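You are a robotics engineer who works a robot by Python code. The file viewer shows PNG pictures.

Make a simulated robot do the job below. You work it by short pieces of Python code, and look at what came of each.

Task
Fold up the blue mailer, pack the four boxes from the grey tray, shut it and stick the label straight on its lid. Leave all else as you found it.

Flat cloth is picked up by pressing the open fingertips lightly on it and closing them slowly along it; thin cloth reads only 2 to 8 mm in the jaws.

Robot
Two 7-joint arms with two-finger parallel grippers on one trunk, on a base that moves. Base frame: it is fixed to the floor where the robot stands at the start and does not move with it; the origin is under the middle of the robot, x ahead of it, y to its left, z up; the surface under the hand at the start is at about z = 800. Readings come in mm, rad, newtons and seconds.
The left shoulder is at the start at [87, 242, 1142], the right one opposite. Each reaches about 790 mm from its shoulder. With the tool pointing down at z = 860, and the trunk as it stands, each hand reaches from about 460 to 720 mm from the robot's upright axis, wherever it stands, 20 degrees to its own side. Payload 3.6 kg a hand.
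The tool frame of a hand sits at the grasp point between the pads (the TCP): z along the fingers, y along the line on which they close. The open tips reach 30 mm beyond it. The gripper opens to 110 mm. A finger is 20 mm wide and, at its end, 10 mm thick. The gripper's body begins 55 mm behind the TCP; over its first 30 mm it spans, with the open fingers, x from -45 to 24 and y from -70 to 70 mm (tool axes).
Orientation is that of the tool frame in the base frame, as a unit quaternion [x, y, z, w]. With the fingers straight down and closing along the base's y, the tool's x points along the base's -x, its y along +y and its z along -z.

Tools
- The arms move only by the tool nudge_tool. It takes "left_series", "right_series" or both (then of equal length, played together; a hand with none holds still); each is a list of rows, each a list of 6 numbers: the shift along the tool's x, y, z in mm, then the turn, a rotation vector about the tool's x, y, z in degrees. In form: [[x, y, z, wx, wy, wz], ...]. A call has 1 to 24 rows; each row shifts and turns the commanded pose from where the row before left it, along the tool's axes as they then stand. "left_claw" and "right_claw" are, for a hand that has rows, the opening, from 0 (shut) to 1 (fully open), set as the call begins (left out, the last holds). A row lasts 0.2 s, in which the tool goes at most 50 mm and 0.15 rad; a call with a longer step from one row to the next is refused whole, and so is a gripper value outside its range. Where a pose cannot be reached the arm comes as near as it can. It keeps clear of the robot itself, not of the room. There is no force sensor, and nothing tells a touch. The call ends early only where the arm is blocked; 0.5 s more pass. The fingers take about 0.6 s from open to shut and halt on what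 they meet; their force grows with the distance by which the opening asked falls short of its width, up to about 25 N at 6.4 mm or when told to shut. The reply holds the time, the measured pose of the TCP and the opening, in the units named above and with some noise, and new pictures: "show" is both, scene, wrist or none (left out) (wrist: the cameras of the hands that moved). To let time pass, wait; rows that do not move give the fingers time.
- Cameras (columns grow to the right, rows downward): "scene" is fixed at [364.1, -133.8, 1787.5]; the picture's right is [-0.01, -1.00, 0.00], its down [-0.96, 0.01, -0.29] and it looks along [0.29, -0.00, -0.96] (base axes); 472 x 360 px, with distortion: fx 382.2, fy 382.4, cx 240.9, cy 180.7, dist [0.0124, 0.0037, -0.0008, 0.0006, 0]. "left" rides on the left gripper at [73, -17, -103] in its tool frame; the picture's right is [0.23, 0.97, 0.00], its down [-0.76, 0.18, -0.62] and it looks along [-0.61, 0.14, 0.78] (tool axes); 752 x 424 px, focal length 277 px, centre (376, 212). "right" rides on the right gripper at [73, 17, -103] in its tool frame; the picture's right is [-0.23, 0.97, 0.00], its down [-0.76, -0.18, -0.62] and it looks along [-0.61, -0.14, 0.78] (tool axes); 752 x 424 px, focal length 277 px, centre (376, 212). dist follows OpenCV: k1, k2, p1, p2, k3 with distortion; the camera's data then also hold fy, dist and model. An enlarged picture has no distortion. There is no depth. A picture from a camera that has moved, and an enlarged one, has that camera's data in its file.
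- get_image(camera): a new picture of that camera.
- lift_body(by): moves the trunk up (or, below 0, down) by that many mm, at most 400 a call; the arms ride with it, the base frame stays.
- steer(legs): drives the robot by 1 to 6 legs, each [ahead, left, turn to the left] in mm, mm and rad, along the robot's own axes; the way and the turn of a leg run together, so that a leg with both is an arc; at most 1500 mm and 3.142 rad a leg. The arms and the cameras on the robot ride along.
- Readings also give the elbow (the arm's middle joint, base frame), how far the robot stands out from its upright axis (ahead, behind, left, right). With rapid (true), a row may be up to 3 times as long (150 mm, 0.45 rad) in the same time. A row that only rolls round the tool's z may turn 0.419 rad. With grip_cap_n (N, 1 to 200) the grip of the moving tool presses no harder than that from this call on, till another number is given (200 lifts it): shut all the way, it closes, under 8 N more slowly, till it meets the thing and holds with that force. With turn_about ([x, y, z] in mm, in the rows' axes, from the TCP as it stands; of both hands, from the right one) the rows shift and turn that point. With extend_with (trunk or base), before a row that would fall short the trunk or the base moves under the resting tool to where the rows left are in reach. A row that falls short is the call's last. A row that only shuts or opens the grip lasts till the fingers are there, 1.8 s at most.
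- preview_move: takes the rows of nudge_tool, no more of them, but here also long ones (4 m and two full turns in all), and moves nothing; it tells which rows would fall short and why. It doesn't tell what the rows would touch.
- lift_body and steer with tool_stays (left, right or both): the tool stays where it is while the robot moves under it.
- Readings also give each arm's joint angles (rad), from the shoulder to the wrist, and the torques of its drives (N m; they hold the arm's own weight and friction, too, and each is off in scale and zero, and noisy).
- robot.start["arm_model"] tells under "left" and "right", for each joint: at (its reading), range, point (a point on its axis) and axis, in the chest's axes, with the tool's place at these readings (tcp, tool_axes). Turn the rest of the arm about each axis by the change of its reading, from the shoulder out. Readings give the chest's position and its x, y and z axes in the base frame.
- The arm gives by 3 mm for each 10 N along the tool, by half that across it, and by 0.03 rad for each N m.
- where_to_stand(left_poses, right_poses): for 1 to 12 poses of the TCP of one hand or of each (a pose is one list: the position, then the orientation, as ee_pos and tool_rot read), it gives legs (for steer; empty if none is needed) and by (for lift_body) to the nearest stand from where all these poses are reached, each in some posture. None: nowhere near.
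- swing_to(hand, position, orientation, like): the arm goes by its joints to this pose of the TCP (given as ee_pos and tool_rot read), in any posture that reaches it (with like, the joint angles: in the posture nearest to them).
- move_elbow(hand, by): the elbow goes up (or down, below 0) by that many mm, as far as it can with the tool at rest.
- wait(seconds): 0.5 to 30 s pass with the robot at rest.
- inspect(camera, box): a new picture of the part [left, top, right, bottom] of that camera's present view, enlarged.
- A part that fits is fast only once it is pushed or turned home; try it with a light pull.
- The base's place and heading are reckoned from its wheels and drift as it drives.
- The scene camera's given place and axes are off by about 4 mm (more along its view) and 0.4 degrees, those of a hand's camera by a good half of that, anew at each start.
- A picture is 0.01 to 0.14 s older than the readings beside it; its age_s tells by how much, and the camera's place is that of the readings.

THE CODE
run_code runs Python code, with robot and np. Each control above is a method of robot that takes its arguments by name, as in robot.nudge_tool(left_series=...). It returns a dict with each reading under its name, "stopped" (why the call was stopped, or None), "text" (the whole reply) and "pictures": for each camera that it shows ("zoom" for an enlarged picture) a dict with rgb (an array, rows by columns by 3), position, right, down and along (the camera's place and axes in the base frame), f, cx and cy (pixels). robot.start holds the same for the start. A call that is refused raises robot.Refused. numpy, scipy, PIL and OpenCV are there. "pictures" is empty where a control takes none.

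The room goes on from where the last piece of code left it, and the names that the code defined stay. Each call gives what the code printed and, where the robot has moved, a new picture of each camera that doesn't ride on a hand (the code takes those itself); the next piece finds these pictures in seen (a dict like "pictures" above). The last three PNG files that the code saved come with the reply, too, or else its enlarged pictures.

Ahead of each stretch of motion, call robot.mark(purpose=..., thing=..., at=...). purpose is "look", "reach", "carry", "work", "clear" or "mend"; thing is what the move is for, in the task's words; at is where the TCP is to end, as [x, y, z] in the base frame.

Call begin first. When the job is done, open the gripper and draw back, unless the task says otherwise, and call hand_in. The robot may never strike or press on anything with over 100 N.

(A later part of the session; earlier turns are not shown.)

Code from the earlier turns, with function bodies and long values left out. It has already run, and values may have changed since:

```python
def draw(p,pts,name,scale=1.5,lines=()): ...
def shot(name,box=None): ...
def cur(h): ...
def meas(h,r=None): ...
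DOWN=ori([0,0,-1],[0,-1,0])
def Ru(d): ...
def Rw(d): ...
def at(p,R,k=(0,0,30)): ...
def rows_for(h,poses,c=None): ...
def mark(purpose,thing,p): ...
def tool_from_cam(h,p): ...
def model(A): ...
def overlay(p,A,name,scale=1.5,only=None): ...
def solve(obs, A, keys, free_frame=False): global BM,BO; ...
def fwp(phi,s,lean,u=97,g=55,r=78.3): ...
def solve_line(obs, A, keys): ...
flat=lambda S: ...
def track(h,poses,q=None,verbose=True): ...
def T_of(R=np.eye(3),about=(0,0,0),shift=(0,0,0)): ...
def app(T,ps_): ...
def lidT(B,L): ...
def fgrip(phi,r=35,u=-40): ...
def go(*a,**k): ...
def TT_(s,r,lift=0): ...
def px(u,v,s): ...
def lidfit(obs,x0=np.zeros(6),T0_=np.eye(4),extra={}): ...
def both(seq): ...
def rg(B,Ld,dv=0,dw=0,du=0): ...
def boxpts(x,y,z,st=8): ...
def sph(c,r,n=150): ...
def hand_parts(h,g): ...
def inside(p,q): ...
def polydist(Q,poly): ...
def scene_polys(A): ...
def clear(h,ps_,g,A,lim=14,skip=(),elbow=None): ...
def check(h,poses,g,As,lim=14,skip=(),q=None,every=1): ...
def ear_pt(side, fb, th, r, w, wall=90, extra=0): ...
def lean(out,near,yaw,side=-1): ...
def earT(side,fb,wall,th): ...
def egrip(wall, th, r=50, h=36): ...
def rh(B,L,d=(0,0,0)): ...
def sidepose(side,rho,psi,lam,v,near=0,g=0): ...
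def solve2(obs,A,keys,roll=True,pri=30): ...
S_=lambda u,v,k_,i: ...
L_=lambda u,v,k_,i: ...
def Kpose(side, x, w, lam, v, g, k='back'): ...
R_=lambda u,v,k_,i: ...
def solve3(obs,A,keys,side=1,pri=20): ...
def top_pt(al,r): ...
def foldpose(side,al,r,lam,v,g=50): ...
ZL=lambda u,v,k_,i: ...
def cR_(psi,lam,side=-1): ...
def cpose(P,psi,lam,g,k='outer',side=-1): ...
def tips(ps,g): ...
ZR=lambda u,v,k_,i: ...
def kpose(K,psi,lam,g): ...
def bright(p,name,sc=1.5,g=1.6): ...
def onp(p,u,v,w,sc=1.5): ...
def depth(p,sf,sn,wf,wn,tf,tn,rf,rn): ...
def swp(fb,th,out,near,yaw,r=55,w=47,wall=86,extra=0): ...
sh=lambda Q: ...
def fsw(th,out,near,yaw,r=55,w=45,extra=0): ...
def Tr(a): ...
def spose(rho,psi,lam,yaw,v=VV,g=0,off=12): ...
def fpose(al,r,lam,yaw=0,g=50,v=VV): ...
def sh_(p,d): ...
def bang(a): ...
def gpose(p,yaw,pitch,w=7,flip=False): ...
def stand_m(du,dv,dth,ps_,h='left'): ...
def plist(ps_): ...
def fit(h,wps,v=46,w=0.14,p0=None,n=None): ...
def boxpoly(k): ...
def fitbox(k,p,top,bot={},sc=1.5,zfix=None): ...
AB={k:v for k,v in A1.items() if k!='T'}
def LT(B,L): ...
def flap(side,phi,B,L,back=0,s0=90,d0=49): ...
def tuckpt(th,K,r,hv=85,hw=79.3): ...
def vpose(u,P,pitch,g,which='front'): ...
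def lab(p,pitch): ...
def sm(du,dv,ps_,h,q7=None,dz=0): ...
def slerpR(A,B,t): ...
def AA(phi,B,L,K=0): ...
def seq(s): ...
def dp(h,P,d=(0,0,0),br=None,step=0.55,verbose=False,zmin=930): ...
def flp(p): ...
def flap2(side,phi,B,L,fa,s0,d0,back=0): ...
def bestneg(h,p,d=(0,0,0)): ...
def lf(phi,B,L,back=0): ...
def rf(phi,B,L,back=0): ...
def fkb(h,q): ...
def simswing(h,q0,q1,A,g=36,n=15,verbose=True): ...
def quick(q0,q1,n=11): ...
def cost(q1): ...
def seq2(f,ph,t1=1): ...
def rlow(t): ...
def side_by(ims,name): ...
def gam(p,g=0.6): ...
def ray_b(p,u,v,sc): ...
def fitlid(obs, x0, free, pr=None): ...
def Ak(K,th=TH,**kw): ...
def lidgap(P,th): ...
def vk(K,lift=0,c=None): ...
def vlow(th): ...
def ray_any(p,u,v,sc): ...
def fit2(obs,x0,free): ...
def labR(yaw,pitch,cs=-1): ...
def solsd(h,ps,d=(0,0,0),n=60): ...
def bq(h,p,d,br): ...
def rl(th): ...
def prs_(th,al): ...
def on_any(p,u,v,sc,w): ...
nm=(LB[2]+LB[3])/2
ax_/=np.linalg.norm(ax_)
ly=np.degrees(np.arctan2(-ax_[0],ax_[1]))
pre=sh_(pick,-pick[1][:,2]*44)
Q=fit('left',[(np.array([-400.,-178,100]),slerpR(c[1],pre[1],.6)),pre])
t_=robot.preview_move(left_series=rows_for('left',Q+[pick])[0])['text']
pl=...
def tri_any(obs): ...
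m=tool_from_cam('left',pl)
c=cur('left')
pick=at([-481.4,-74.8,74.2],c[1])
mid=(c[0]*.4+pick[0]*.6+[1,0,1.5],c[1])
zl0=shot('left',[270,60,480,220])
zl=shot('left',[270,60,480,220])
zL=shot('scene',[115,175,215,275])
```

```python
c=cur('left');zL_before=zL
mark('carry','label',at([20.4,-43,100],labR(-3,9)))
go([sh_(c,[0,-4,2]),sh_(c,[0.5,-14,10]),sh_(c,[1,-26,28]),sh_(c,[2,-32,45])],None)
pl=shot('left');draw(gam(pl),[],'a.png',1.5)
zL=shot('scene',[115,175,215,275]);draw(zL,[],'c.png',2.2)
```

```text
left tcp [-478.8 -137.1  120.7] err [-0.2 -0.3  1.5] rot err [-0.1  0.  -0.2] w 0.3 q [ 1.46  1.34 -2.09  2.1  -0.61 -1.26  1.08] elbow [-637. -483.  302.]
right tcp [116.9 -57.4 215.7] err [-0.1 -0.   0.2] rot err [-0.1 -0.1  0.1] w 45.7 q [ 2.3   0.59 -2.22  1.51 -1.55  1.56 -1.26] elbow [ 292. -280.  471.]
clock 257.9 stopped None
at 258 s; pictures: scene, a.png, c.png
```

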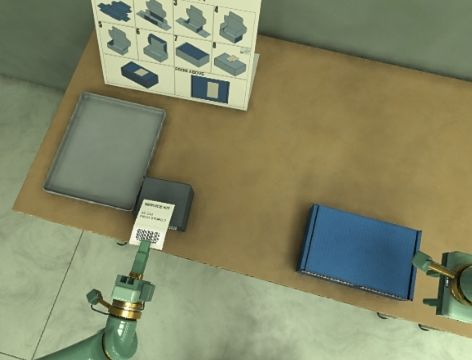

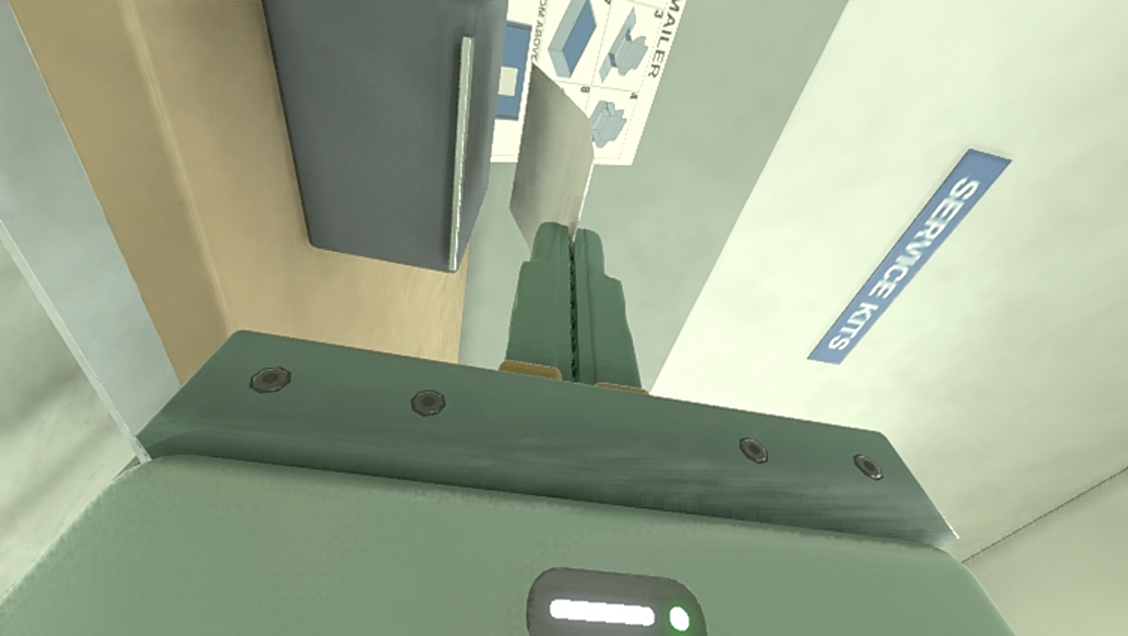

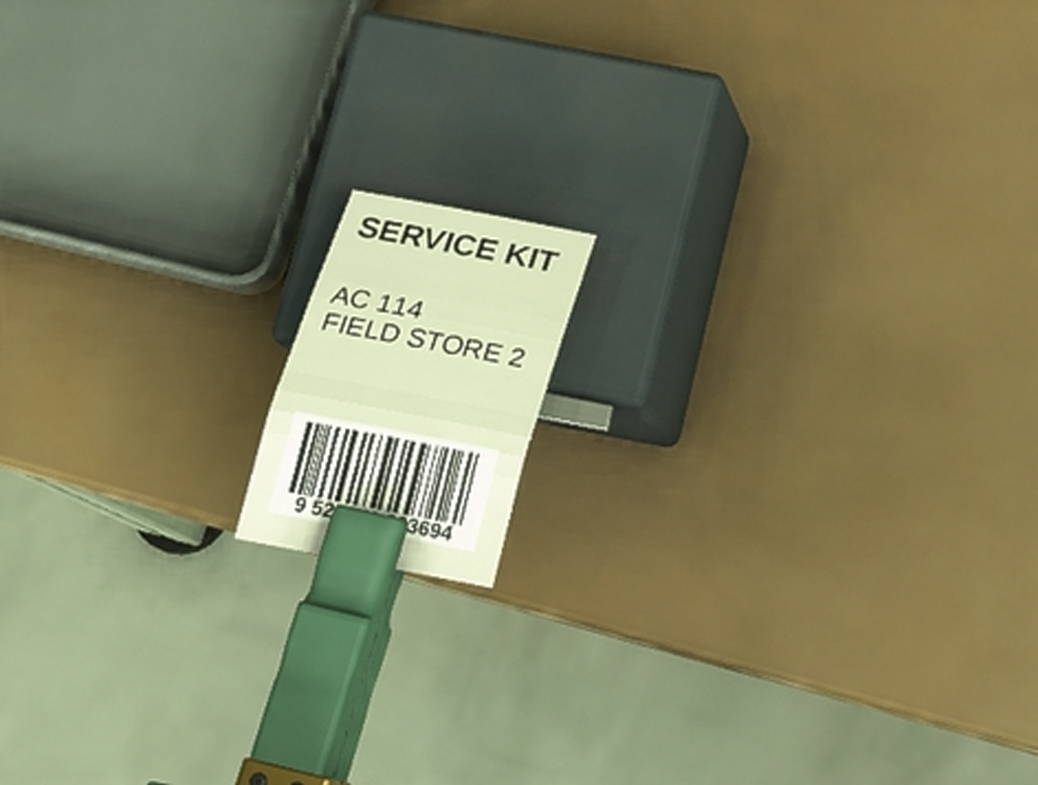

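```python
zl=shot('left',[300,20,440,200]);draw(gam(zl),[],'a.png',2.0)
OFF=np.array([4.8,5.5,0])
def tri_off(obs,off):
    A=np.zeros((3,3));b=np.zeros(3);rs=[]
    for o_ in obs:
        o,d=ray_any(*o_);rs.append((o+(off if o_[0]['position'][2]>1700 else 0),d))
    for o,d in rs: M=np.eye(3)-np.outer(d,d);A+=M;b+=M@o
    X=np.linalg.solve(A,b);return X,[round(float(np.linalg.norm(np.cross(X-o,d))),1) for o,d in rs]
m=tool_from_cam('left',pl)
for n_,a_,b_ in (('farL',(533,63),(353,190)),('farR',(511,207),(596,235)),('nearL',(593,160),(235,538)),('kinkL',(587,118),(272,400))):
    X,r_=tri_off([(pl,*a_,1.5),(zL,*b_,2.2)],OFF);print(n_,X.round(1),(m[1].T@(X-m[0])).round(1),r_)
print('nearR',(m[1].T@(on_any(zL,492,588,2.2,m[0][2])+OFF-m[0])).round(1),(m[1].T@(on_any(zL,235,538,2.2,m[0][2])+OFF-m[0])).round(1))
```

```text
farL [-525.   -14.1   94.4] [ 42.6 -25.3 124.2] [0.3, 0.3]
farR [-449.4   -8.    94.5] [-33.1 -25.  128.3] [0.4, 0.4]
nearL [-516.9 -124.8  118.4] [37.6 -1.3 13.4] [0.8, 0.8]
kinkL [-519.9  -84.2  118.2] [39.4 -1.5 54. ] [0.4, 0.4]
nearR [-39.7   0.1  16.8] [36.3 -0.1 13.1]
at 258 s; pictures: a.png
```

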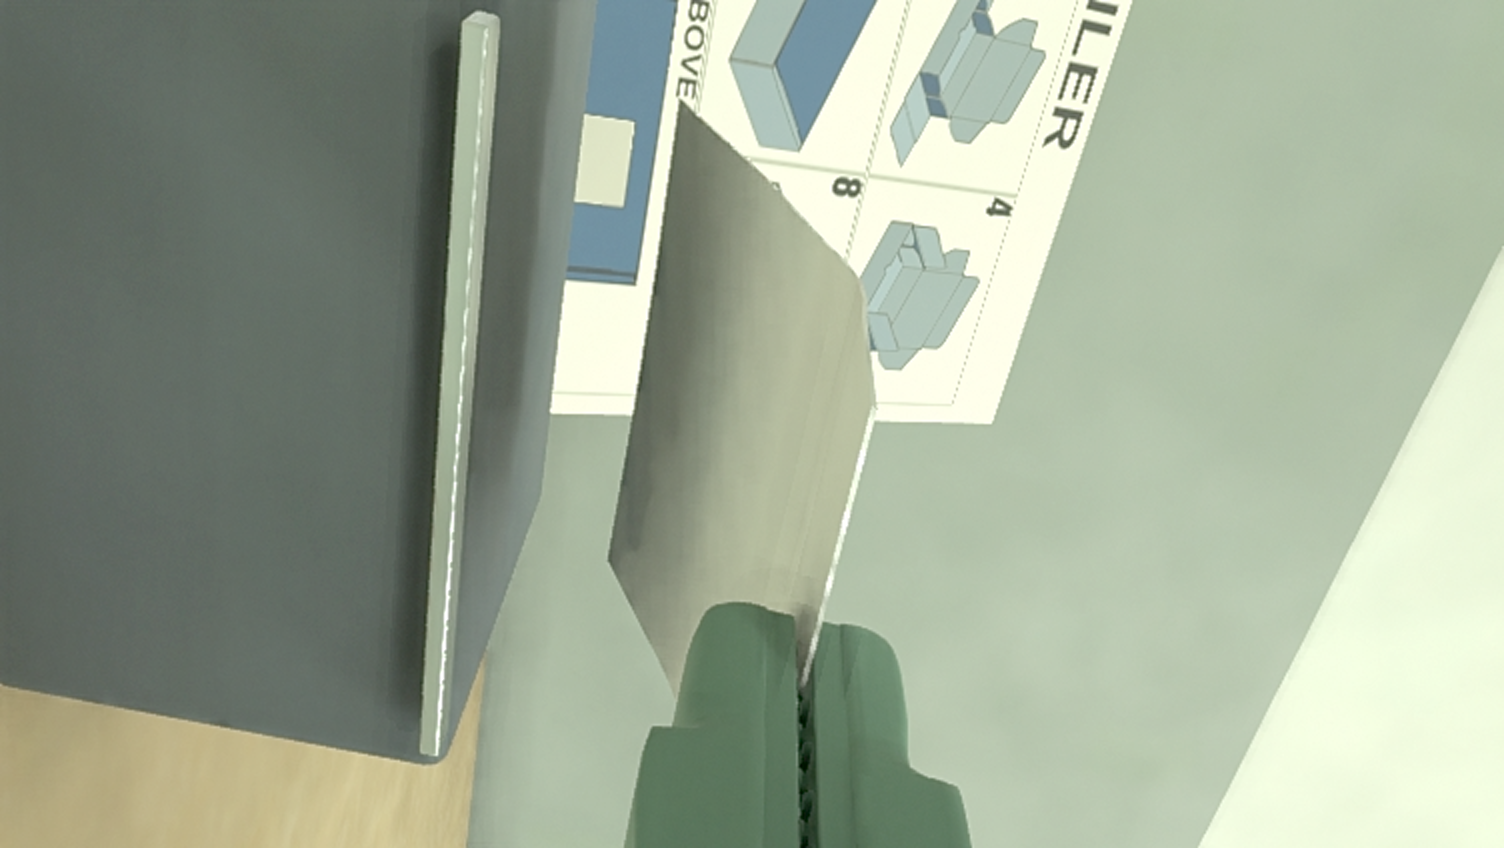

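```python
KF=np.array([4.8,-25.1,126.2]);TGT=np.array([20.4,57.7,80.3])
hov=at(TGT+[0,0,13],labR(-3.0,0),KF);print(hov[0])
c=cur('left')
Q=fit('left',[(np.array([-400.,-125,142]),slerpR(c[1],hov[1],.15)),(np.array([-230.,-90,150]),slerpR(c[1],hov[1],.5)),(np.array([-60.,-72,140]),slerpR(c[1],hov[1],.9)),hov],v=42)
print(len(Q),[clear('left',p,1,AB,22) for p in Q])
t_=robot.preview_move(left_series=rows_for('left',Q+[at([20,-17.5,79.5],labR(-3,28),(0,0,54))])[0])['text'];print(t_)
if 'every row' in t_:
    mark('carry','label',hov)
    go(Q+[hov,hov],None)
    pl=shot('left');zl=shot('left',[230,0,480,220]);draw(gam(zl),[],'a.png',1.8)
    zbox=shot('scene',[285,190,435,310]);draw(zbox,[],'b.png',2.4)
    zc=shot('scene',[325,205,405,290]);draw(zc,[],'c.png',2.4)
```

```text
[ 18.5886 -68.5783 118.4   ]
14 [[], [], [], [], [], [], [], [], [], [], [], [], [], ['f-/F:22']]
every row is in reach
left tcp [ 17.8 -68.1 118.9] err [-0.8  0.5  0.5] rot err [ 0.2 -0.2  0.1] w 0.3 q [ 1.25 -0.16 -1.78  1.34  0.08 -1.81  0.78] elbow [-269. -291.  193.]
right tcp [117.3 -57.5 215.7] err [ 0.2 -0.   0.2] rot err [-0.1 -0.1  0.1] w 45.7 q [ 2.29  0.59 -2.22  1.51 -1.55  1.55 -1.26] elbow [ 292. -280.  471.]
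clock 261.6 stopped None
at 262 s; pictures: scene, a.png, b.png, c.png
```

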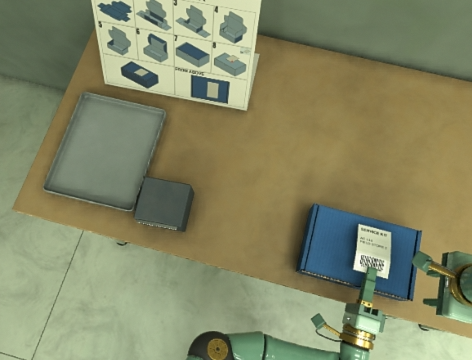

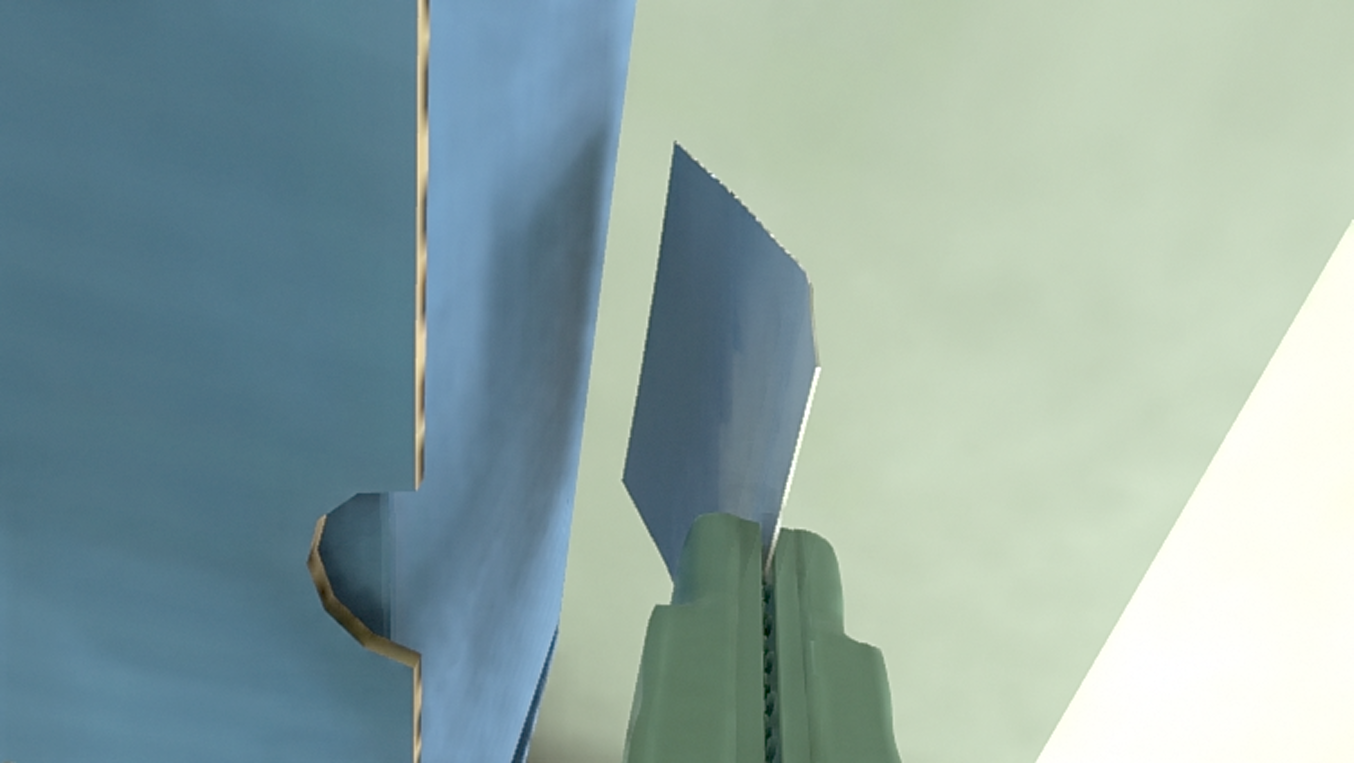

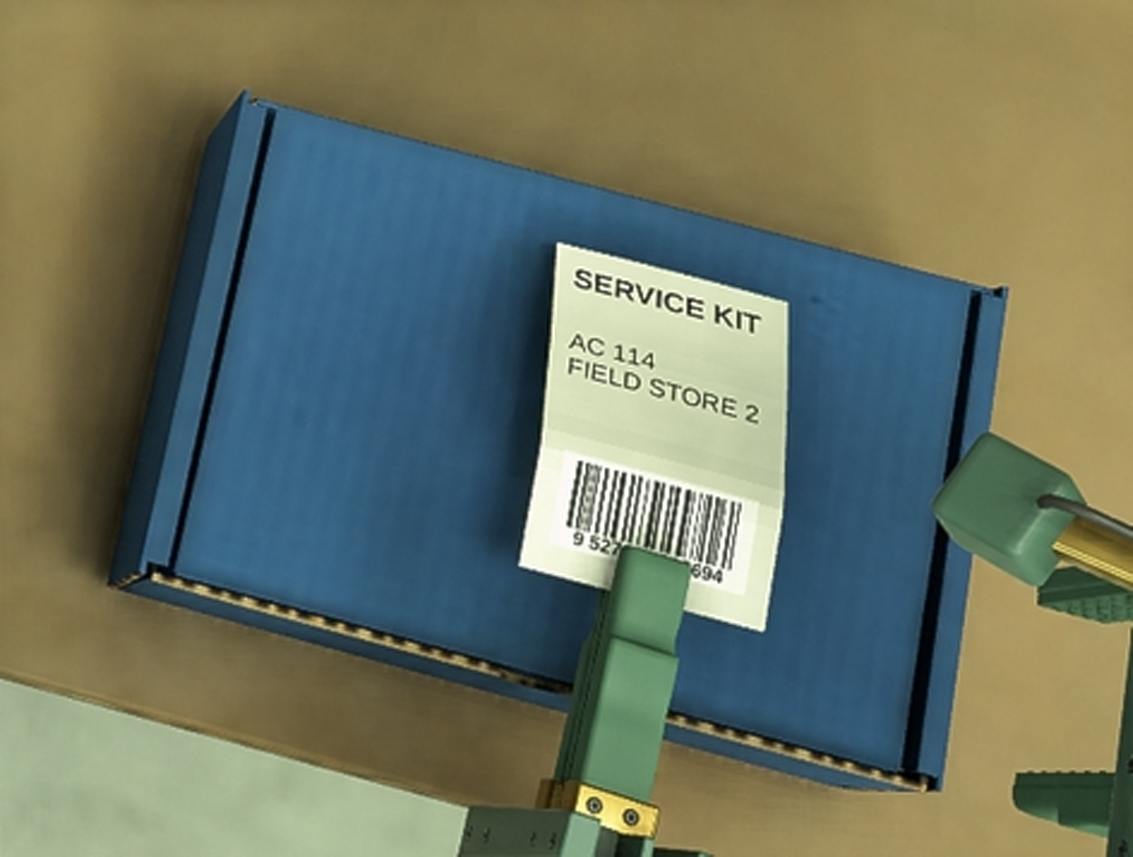

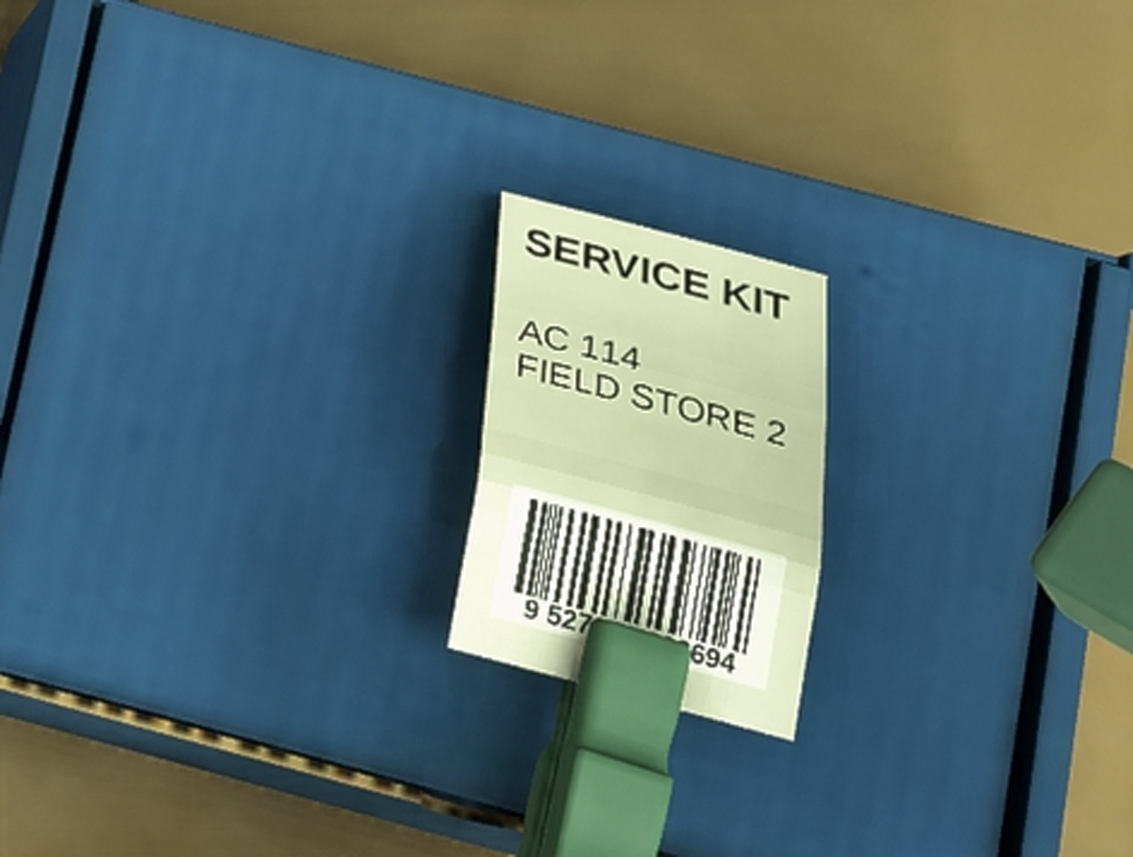

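```python
oS=[(zbox,246,92,2.4,'p',(-128.5,83.3,80.5)),(zbox,1006,288,2.4,'p',(128.5,83.3,80.5)),(zbox,939,790,2.4,'p',(128.5,-83.3,80.5)),(zbox,143,572,2.4,'p',(-128.5,-83.3,80.5))]
x=fit2(oS,[0,0,0,0,81,90,-82],[0,1,2])
m=tool_from_cam('left',pl)
for n_,a_,b_ in (('farL',(675,142),(502,191)),('farR',(623,481),(828,275)),('nearL',(819,369),(448,647))):
    X,r_=tri_off([(zl,*a_,1.8),(zc,*b_,2.4)],np.zeros(3));print(n_,X.round(1),(m[1].T@(X-m[0])).round(1),r_)
P=np.array([on_any(zc,u,v,2.4,w) for u,v,w in [(502,191,93.5),(828,275,93.5),(794,741,118.6),(448,647,118.6)]]);print(P.round(1))
def yw(a,b): return round(float(np.degrees(np.arctan2((b-a)[1],(b-a)[0]))),2)
print('far edge',yw(P[0],P[1]),'near edge',yw(P[3],P[2]),'axis',yw((P[2]+P[3])/2,(P[0]+P[1])/2)-90)
E=[on_any(zbox,u,v,2.4,w) for u,v,w in [(300,112,80.5),(950,277,80.5),(200,586,79.5),(900,778,79.5),(268,130,80.5),(178,550,80.5),(977,310,80.5),(915,750,80.5)]]
print('back',yw(E[0],E[1]),'front',yw(E[2],E[3]),'left gap',yw(E[5],E[4])-90,'right gap',yw(E[7],E[6])-90,np.array(E).round(1))
for uv in ((420,490),(420,660)):
    o,d=ray_any(zl,*uv,1.8);print('notch',(o+d*(-82.5-o[1])/d[1]).round(1))
for uv in ((635,5),(575,500)):
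    o,d=ray_any(zl,*uv,1.8);print('back edge',(o+d*(81-o[1])/d[1]).round(1))
o,d=ray_any(zl,400,570,1.8);print('lid front',(o+d*(-78.5-o[1])/d[1]).round(1))
```

```text
du,dv,yaw,theta,hv,K,fv [ -0.  -0.   0.   0.  81.  90. -82.] res [1.  0.9 0.6 0.7]
farL [-20.1  55.3  93.8] [ 44.  -26.2 123.2] [1.1, 1.1]
farR [56.  55.2 94.3] [-32.  -25.8 126.9] [0.9, 0.9]
nearL [-20.8 -54.5 118.6] [39.  -0.9 13.5] [0.5, 0.5]
[[-21.1  55.6  93.5]
 [ 55.5  55.8  93.5]
 [ 55.1 -54.5 118.6]
 [-21.3 -54.3 118.6]]
far edge 0.15 near edge -0.1 axis -0.12999999999999545
back 0.26 front -0.07 left gap 0.06999999999999318 right gap -0.3199999999999932 [[-110.2   80.5   80.5]
 [ 110.6   81.6   80.5]
 [-109.8  -82.    79.5]
 [ 116.9  -82.3   79.5]
 [-119.4   71.6   80.5]
 [-119.2  -72.8   80.5]
 [ 120.8   72.8   80.5]
 [ 120.   -72.7   80.5]]
notch [ -9.4 -82.5  79.6]
notch [ 12.2 -82.5  79.7]
back edge [-36.6  81.   80.6]
back edge [79.5 81.  81. ]
lid front [  3.3 -78.5  76.5]
at 262 s; pictures: none, as the robot has not moved
```

```python
c=cur('left');Fm=np.array([17.6,55.4,94.0]);Ft=np.array([20.8,57.7,80.6])
KH=np.array([0.9,-0.5,53.5]);H0=c[0]+c[1]@KH+[0,0,0.3];dH=Fm-H0;Ln=np.linalg.norm(dH[1:]);b0=np.degrees(np.arctan2(-dH[2],dH[1]));print(H0,Ln,b0)
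def roll(beta,al,up=0):
    H=Ft+[-dH[0],-Ln*np.cos(np.radians(beta)),Ln*np.sin(np.radians(beta))+up-0.3]
    return at(H,Ru(al)@c[1],KH)
QL=[roll(b0,0,8),roll(b0,0,2.5),roll(b0-.5,1),roll(b0-4,6),roll(b0-8.5,12.5),roll(b0-13,19),roll(2,24.5),roll(-0.3,28)]
for p in QL: print(p[0].round(1),(p[0]+p[1]@np.array([0,-10,30])).round(1),(p[0]+p[1]@np.array([0,-16,10])).round(1))
cr=cur('right');Rp=Ru(-1)@Rw(-90)@DOWN;hovR=at([20.5,19.5,112],Rp)
QR=fit('right',[(np.array([85.,5,200]),Rp),(hovR[0]+[8,0,22],Rp),hovR],n=8)
t_=robot.preview_move(left_series=rows_for('left',QL)[0],right_series=rows_for('right',QR)[0])['text'];print(t_,len(QR))
print(robot.preview_move(right_series=rows_for('right',QR+[at([20.5,19.5,76],Rp)])[0])['text'])
def hh(pL,gL,pR,gR):
    A=np.vstack([pL[0]+v@pL[1].T for v in hand_parts('left',gL).values()]);B=np.vstack([pR[0]+v@pR[1].T for v in hand_parts('right',gR).values()])
    from scipy.spatial import cKDTree
    return round(cKDTree(A).query(B)[0].min())
print([hh(a,1,b,28) for a,b in zip(QL,QR)],hh(QL[-1],1,at([20.5,19.5,77],Rp),28))
```

```text
[ 20.4898 -15.1045 118.2   ] 74.54207760918574 18.944302220619782
[ 21.8 -66.3 113. ] [ 23.4 -36.3 103. ] [ 22.3 -56.3  97. ]
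[ 21.8 -66.3 107.5] [ 23.4 -36.3  97.5] [ 22.3 -56.3  91.5]
[ 21.8 -66.5 103.5] [ 23.4 -36.4  94. ] [ 22.3 -56.2  87.6]
[ 21.8 -67.6  94.4] [ 23.4 -36.7  87.6] [ 22.3 -55.9  79.6]
[ 21.8 -67.9  82.7] [ 23.4 -36.5  79.4] [ 22.3 -54.7  69.3]
[ 21.8 -67.2  71.1] [ 23.4 -35.6  71.4] [ 22.3 -52.5  59.2]
[ 21.8 -65.7  61.2] [ 23.4 -34.3  64.5] [ 22.3 -49.9  50.8]
[ 21.8 -64.3  55.2] [ 23.4 -33.1  60.5] [ 22.3 -48.   45.8]
left hand would fall short: row 8 (row 8: joint 2 at its end (1 is at the shoulder); short by 6.0 mm and 0.07 rad; the last pose is in reach with the trunk moved by -100.0 mm; with extend_with the robot looks for a place from which the rows are in reach) 8
every row is in reach
[82, 85, 78, 72, 67, 64, 56, 51] 33
at 262 s; pictures: scene
```

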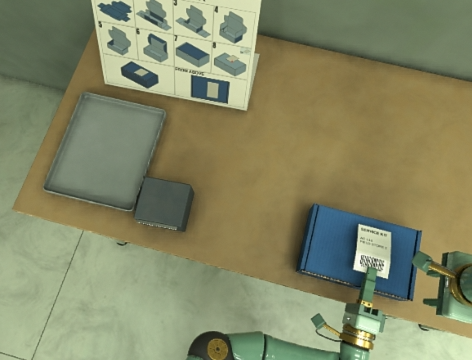

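```python
def roll(beta,al,up=0):
    L_=Ln+1.2*np.clip((b0-beta)/b0,0,1)
    H=Ft+[-dH[0],-L_*np.cos(np.radians(beta)),L_*np.sin(np.radians(beta))+up-0.3]
    return at(H,Ru(-al)@c[1],KH)
QL=[roll(b0,0,8),roll(b0,0,2.5),roll(b0-.5,1),roll(b0-4,6),roll(b0-8.5,12.5),roll(b0-13,19),roll(2,24.5),roll(-0.3,28)]
for p in QL: print(p[0].round(1),(p[0]+p[1]@KH).round(1),(p[0]+p[1]@np.array([0,-10,30])).round(1),(p[0]+p[1]@np.array([0,-16,10])).round(1),clear('left',p,1,AB,12))
t_=robot.preview_move(left_series=rows_for('left',QL)[0],right_series=rows_for('right',QR)[0])['text'];print(t_,len(QR))
print([hh(a,1,b,28) for a,b in zip(QL,QR)],hh(QL[-1],1,at([20.5,19.5,77],Rp),28))
```

```text
[ 21.8 -66.3 113. ] [ 23.7 -12.8 112.5] [ 23.4 -36.3 103. ] [ 22.3 -56.3  97. ] []
[ 21.8 -66.3 107.5] [ 23.7 -12.8 107. ] [ 23.4 -36.3  97.5] [ 22.3 -56.3  91.5] ['f-/F:11', 'f-/L:11', 'f-/K:11']
[ 21.8 -66.5 105.3] [ 23.7 -13.  103.9] [ 23.4 -36.7  94.8] [ 22.3 -56.8  89.2] ['f-/F:9', 'f-/L:9', 'f-/K:9']
[ 21.8 -67.7 105.7] [ 23.7 -14.6  99.6] [ 23.4 -38.9  92.6] [ 22.3 -59.4  88.7] ['f-/F:10', 'f-/L:8', 'f-/K:10']
[ 21.8 -68.2 106. ] [ 23.7 -16.1  93.9] [ 23.4 -41.2  89.7] [ 22.3 -61.9  88.2] ['f-/F:12', 'f-/L:8', 'f-/K:11']
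[ 21.8 -67.7 106. ] [ 23.7 -17.3  88.1] [ 23.4 -42.6  86.8] [ 22.3 -63.4  87.6] ['f-/L:6']
[ 21.8 -66.3 105.6] [ 23.7 -17.9  82.9] [ 23.4 -43.2  84. ] [ 22.3 -63.9  86.9] ['f-/L:4']
[ 21.8 -65.  105.4] [ 23.7 -18.   79.9] [ 23.4 -43.3  82.6] [ 22.3 -63.7  86.6] ['f+/L:12', 'f-/L:2']
every row is in reach 8
[82, 85, 78, 68, 56, 48, 37, 31] 23
at 262 s; pictures: scene
```

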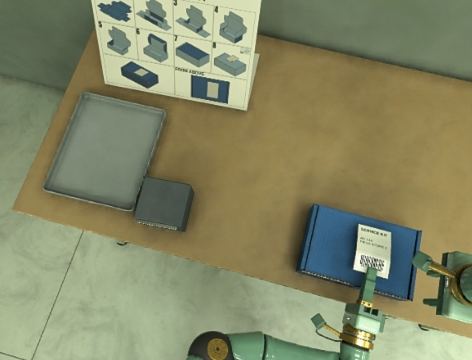

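```python
mark('carry','label',QL[-1])
go(QL,QR,rc=28/110)
pr=shot('right');draw(pr,[],'a.png',1.5)
zl=shot('left',[230,0,480,220]);draw(gam(zl),[],'b.png',1.8)
zbox=shot('scene',[285,190,435,310]);draw(zbox,[],'c.png',2.4)
```

```text
left tcp [ 22.5 -65.7 105.1] err [ 0.7 -0.7 -0.3] rot err [ 0.2 -0.   0.1] w 0.3 q [ 1.29 -0.15 -1.57  1.4   0.56 -1.74  0.51] elbow [-274. -281.  211.]
right tcp [ 19.9  18.7 143.5] err [-0.6 -1.3  1.5] rot err [-0.2 -0.2  0.1] w 28.3 q [ 1.97  0.17 -2.17  0.87 -1.49  1.58 -1.43] elbow [ 163. -222.  394.]
clock 263.7 stopped None
at 264 s; pictures: scene, a.png, b.png, c.png
```

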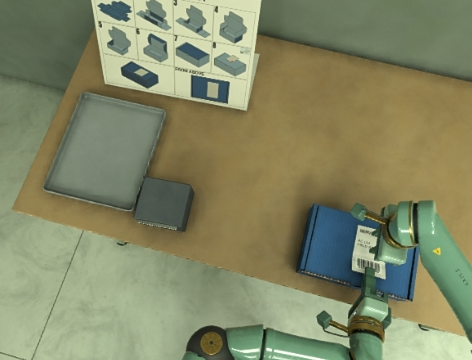

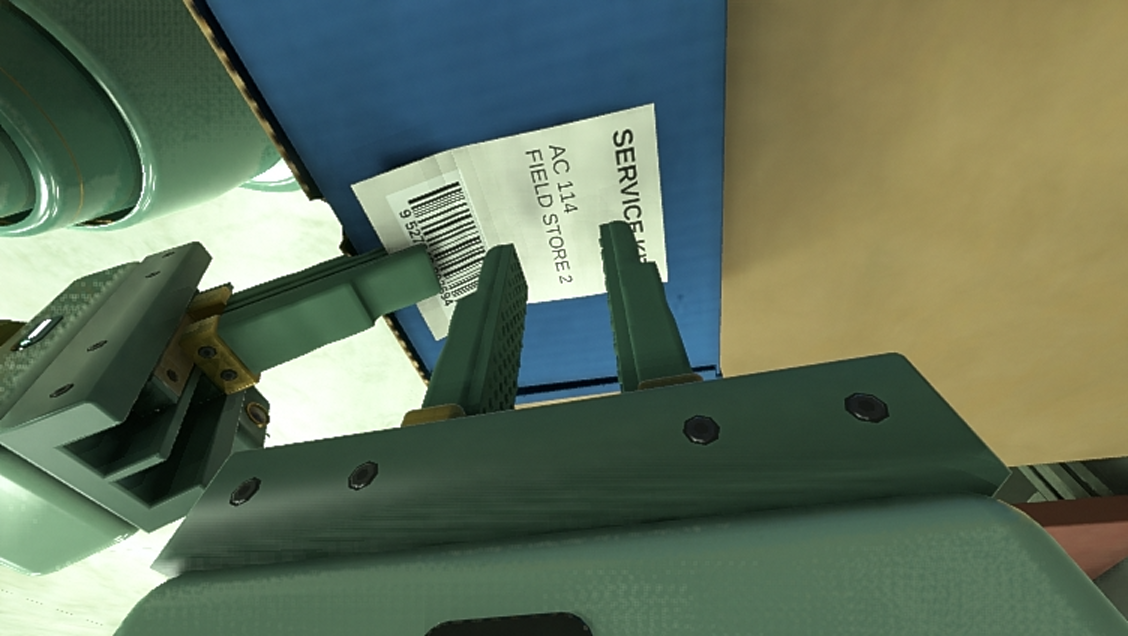

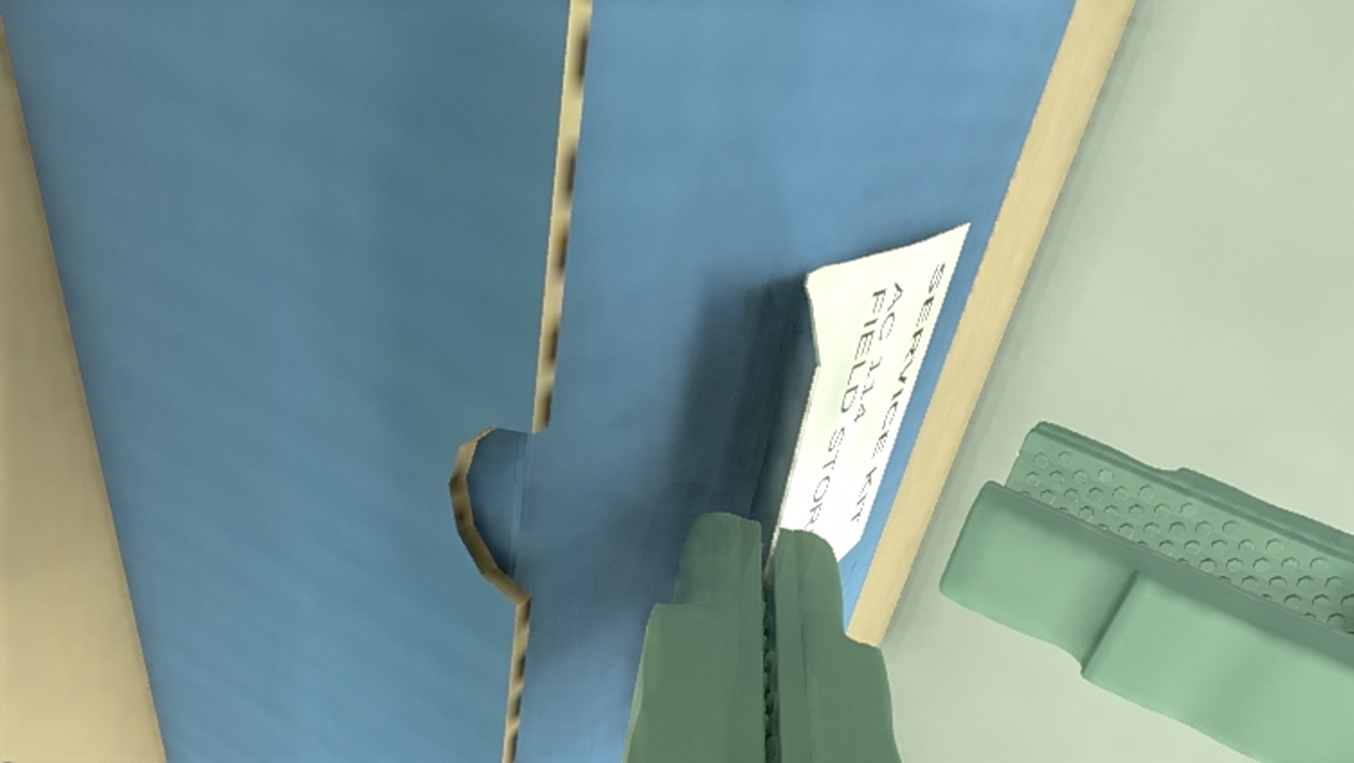

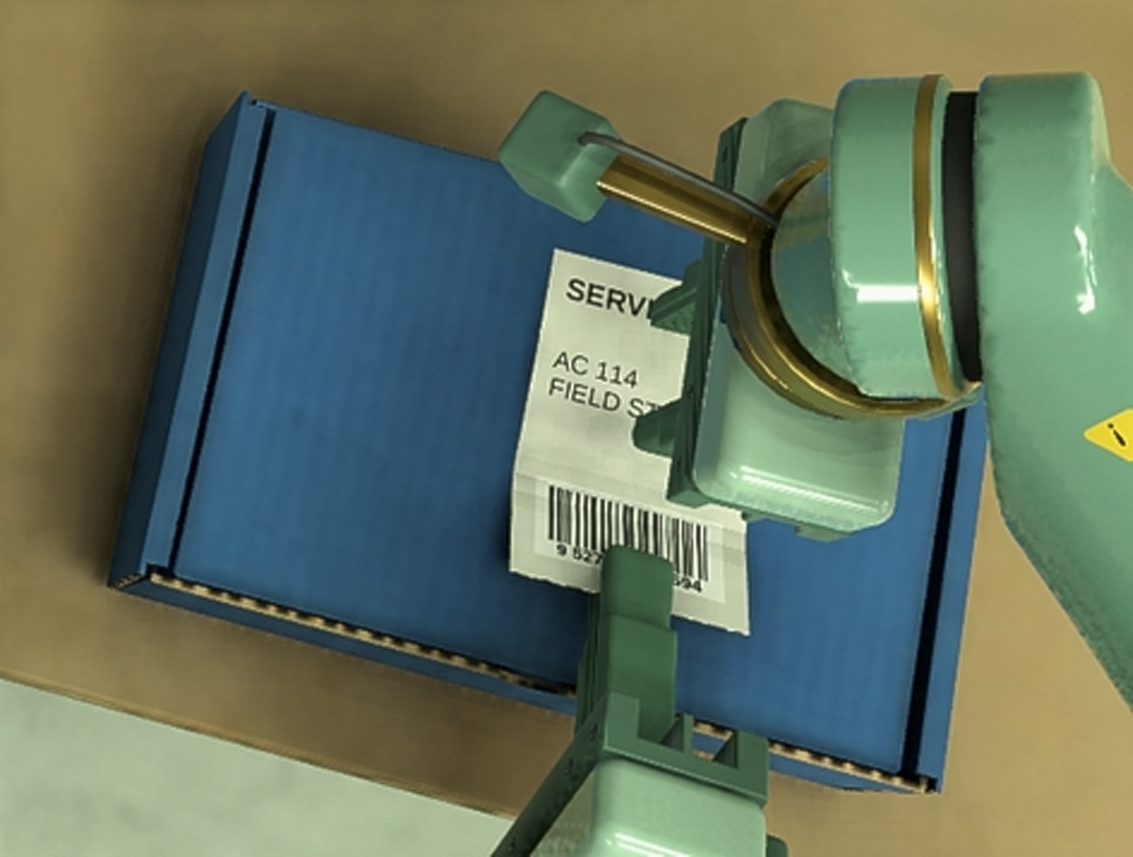

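```python
oS=[(zbox,247,93,2.4,'p',(-128.5,83.3,80.5)),(zbox,941,793,2.4,'p',(128.5,-83.3,80.5)),(zbox,143,573,2.4,'p',(-128.5,-83.3,80.5))]
x=fit2(oS,[0,0,0,0,81,90,-82],[0,1,2])
print('scene',[on_any(zbox,u,v,2.4,w).round(1) for u,v,w in [(555,249,80.8),(518,450,79.6),(510,571,98),(749,635,98),(680,280,80.8)]])
R_=[on_any(pr,u,v,1.5,w) for u,v,w in [(654,103,80.8),(667,281,80.8),(460,148,79.6),(530,304,79.6),(726,5,80.5),(720,370,80.5)]]
print('right cam',np.array(R_).round(1),'far edge',yw(R_[0],R_[1]),'lid back',yw(R_[4],R_[5]),'left edge',yw(R_[2],R_[0])-90)
prs=at([20.5,20.5,75.6],Rp);QR=[at([20.5,20.5,94],Rp),at([20.5,20.5,82],Rp),prs,prs]
print(robot.preview_move(right_series=rows_for('right',QR)[0])['text'])
```

```text
du,dv,yaw,theta,hv,K,fv [  0.14  -0.18   0.08   0.    81.    90.   -82.  ] res [0.7 0.9 0.9]
scene [array([-18.4,  56.5,  80.8]), array([-18.2, -12.3,  79.6]), array([-18.5, -53.8,  98. ]), array([ 57.7, -53.6,  98. ]), array([23.7, 57. , 80.8])]
right cam [[-16.4  59.6  80.8]
 [ 59.4  58.9  80.8]
 [-16.4 -13.1  79.6]
 [ 60.1  -6.9  79.6]
 [-39.1  83.6  80.5]
 [124.1  83.1  80.5]] far edge -0.51 lid back -0.18 left edge 0.04000000000000625
every row is in reach
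at 264 s; pictures: scene
```

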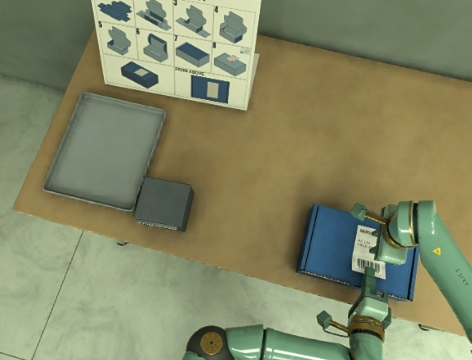

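```python
Rp=Ru(1)@Rw(-90)@DOWN
prs=at([20.5,19.5,74.8],Rp);QR=[at([20.5,20,95],Rp),at([20.5,19.5,82],Rp),prs,prs]
mark('work','label',prs)
go(None,QR)
print(tips(meas('right'),28))
cl=cur('left');zl_=cl[1][:,2]
QL=[cl,sh_(cl,-zl_*10),sh_(cl,-zl_*30)]
endL=(np.array([-120.,-165,170]),Rw(0)@cl[1])
QL+=fit('left',[(cl[0]-zl_*62+[-12,0,0],cl[1]),endL],p0=QL[-1])
print([hh(a,6,prs,28) for a in QL]);print(robot.preview_move(left_series=rows_for('left',QL)[0])['text'])
zl=shot('left',[230,0,480,220]);draw(gam(zl),[],'b.png',1.8)
pr=shot('right');draw(pr,[],'a.png',1.5)
```

```text
left tcp [ 21.7 -65.1 104.5] err [-0.1 -0.1 -0.9] rot err [ 0.2  0.1 -0.1] w 0.3 q [ 1.29 -0.15 -1.57  1.4   0.56 -1.74  0.51] elbow [-274. -281.  211.]
right tcp [ 20.   18.7 109.4] err [-0.5 -0.3  4.6] rot err [ 0.2 -0.2  0.1] w 28.6 q [ 1.92  0.19 -2.16  0.92 -1.52  1.46 -1.33] elbow [ 169. -222.  378.]
clock 264.6 stopped None
[[20.1, 33.3, 79.7], [20.1, 5.3, 79.1]]
[21, 30, 39, 46, 60, 82, 116, 137]
every row is in reach
at 265 s; pictures: scene, b.png, a.png
```

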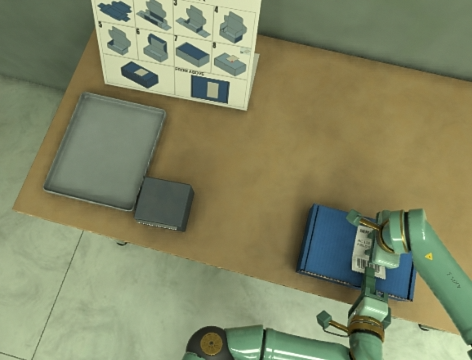

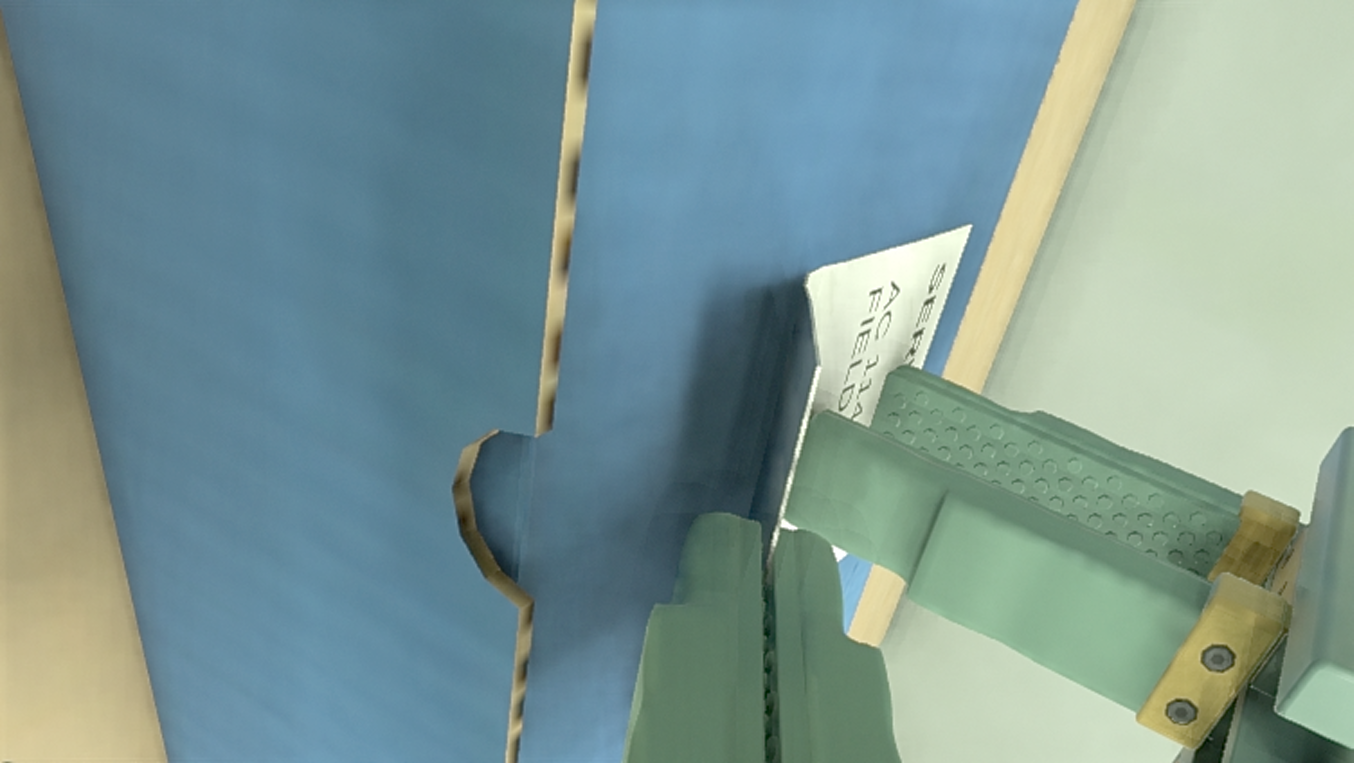

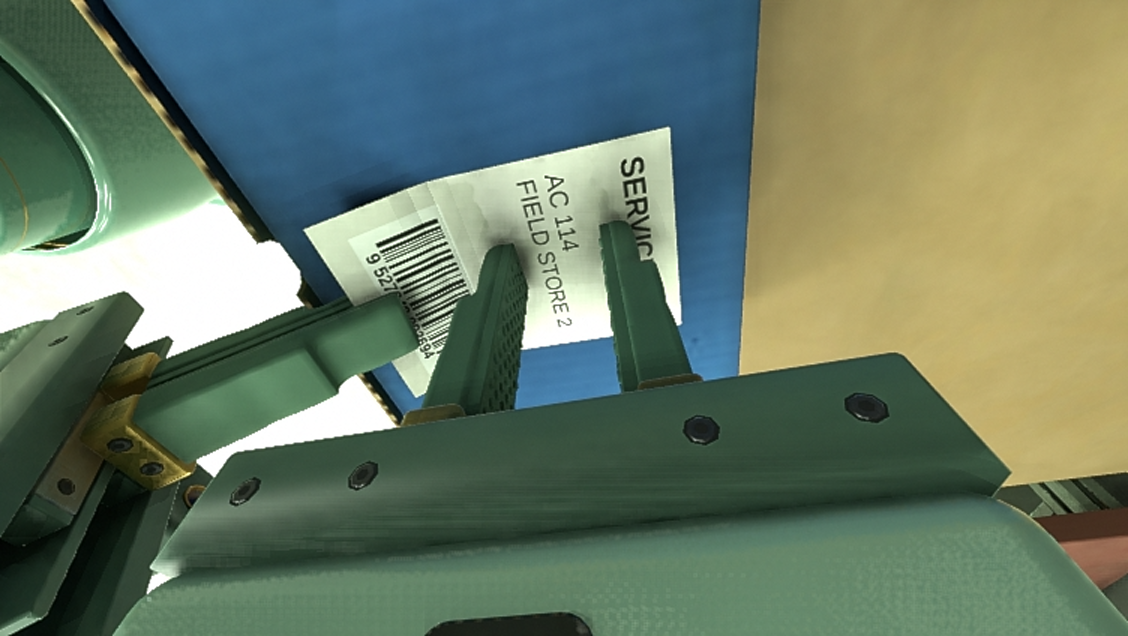

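```python
QL=[sh_(cl,[0,0,.3]),sh_(cl,-zl_*8+[0,0,.5]),sh_(cl,-zl_*26+[0,0,.5]),sh_(cl,-zl_*58+[-6,0,0])]
mark('clear','label',QL[-1])
go(QL,None,lc=5/110)
zl=shot('left',[230,0,480,220]);draw(gam(zl),[],'b.png',1.8)
pr=shot('right');draw(pr,[],'a.png',1.5)
```

```text
left tcp [  11.9 -115.5  133.4] err [-0.9  0.6  0.8] rot err [ 0.2  0.1 -0.1] w 4.2 q [ 1.22 -0.1  -1.5   1.65  0.64 -2.03  0.57] elbow [-285. -290.  191.]
right tcp [ 19.9  18.6 109.3] err [-0.6 -0.3  4.5] rot err [ 0.3 -0.2  0.1] w 28.6 q [ 1.92  0.19 -2.16  0.93 -1.52  1.46 -1.33] elbow [ 169. -222.  378.]
clock 266.4 stopped None
at 266 s; pictures: scene, b.png, a.png
```

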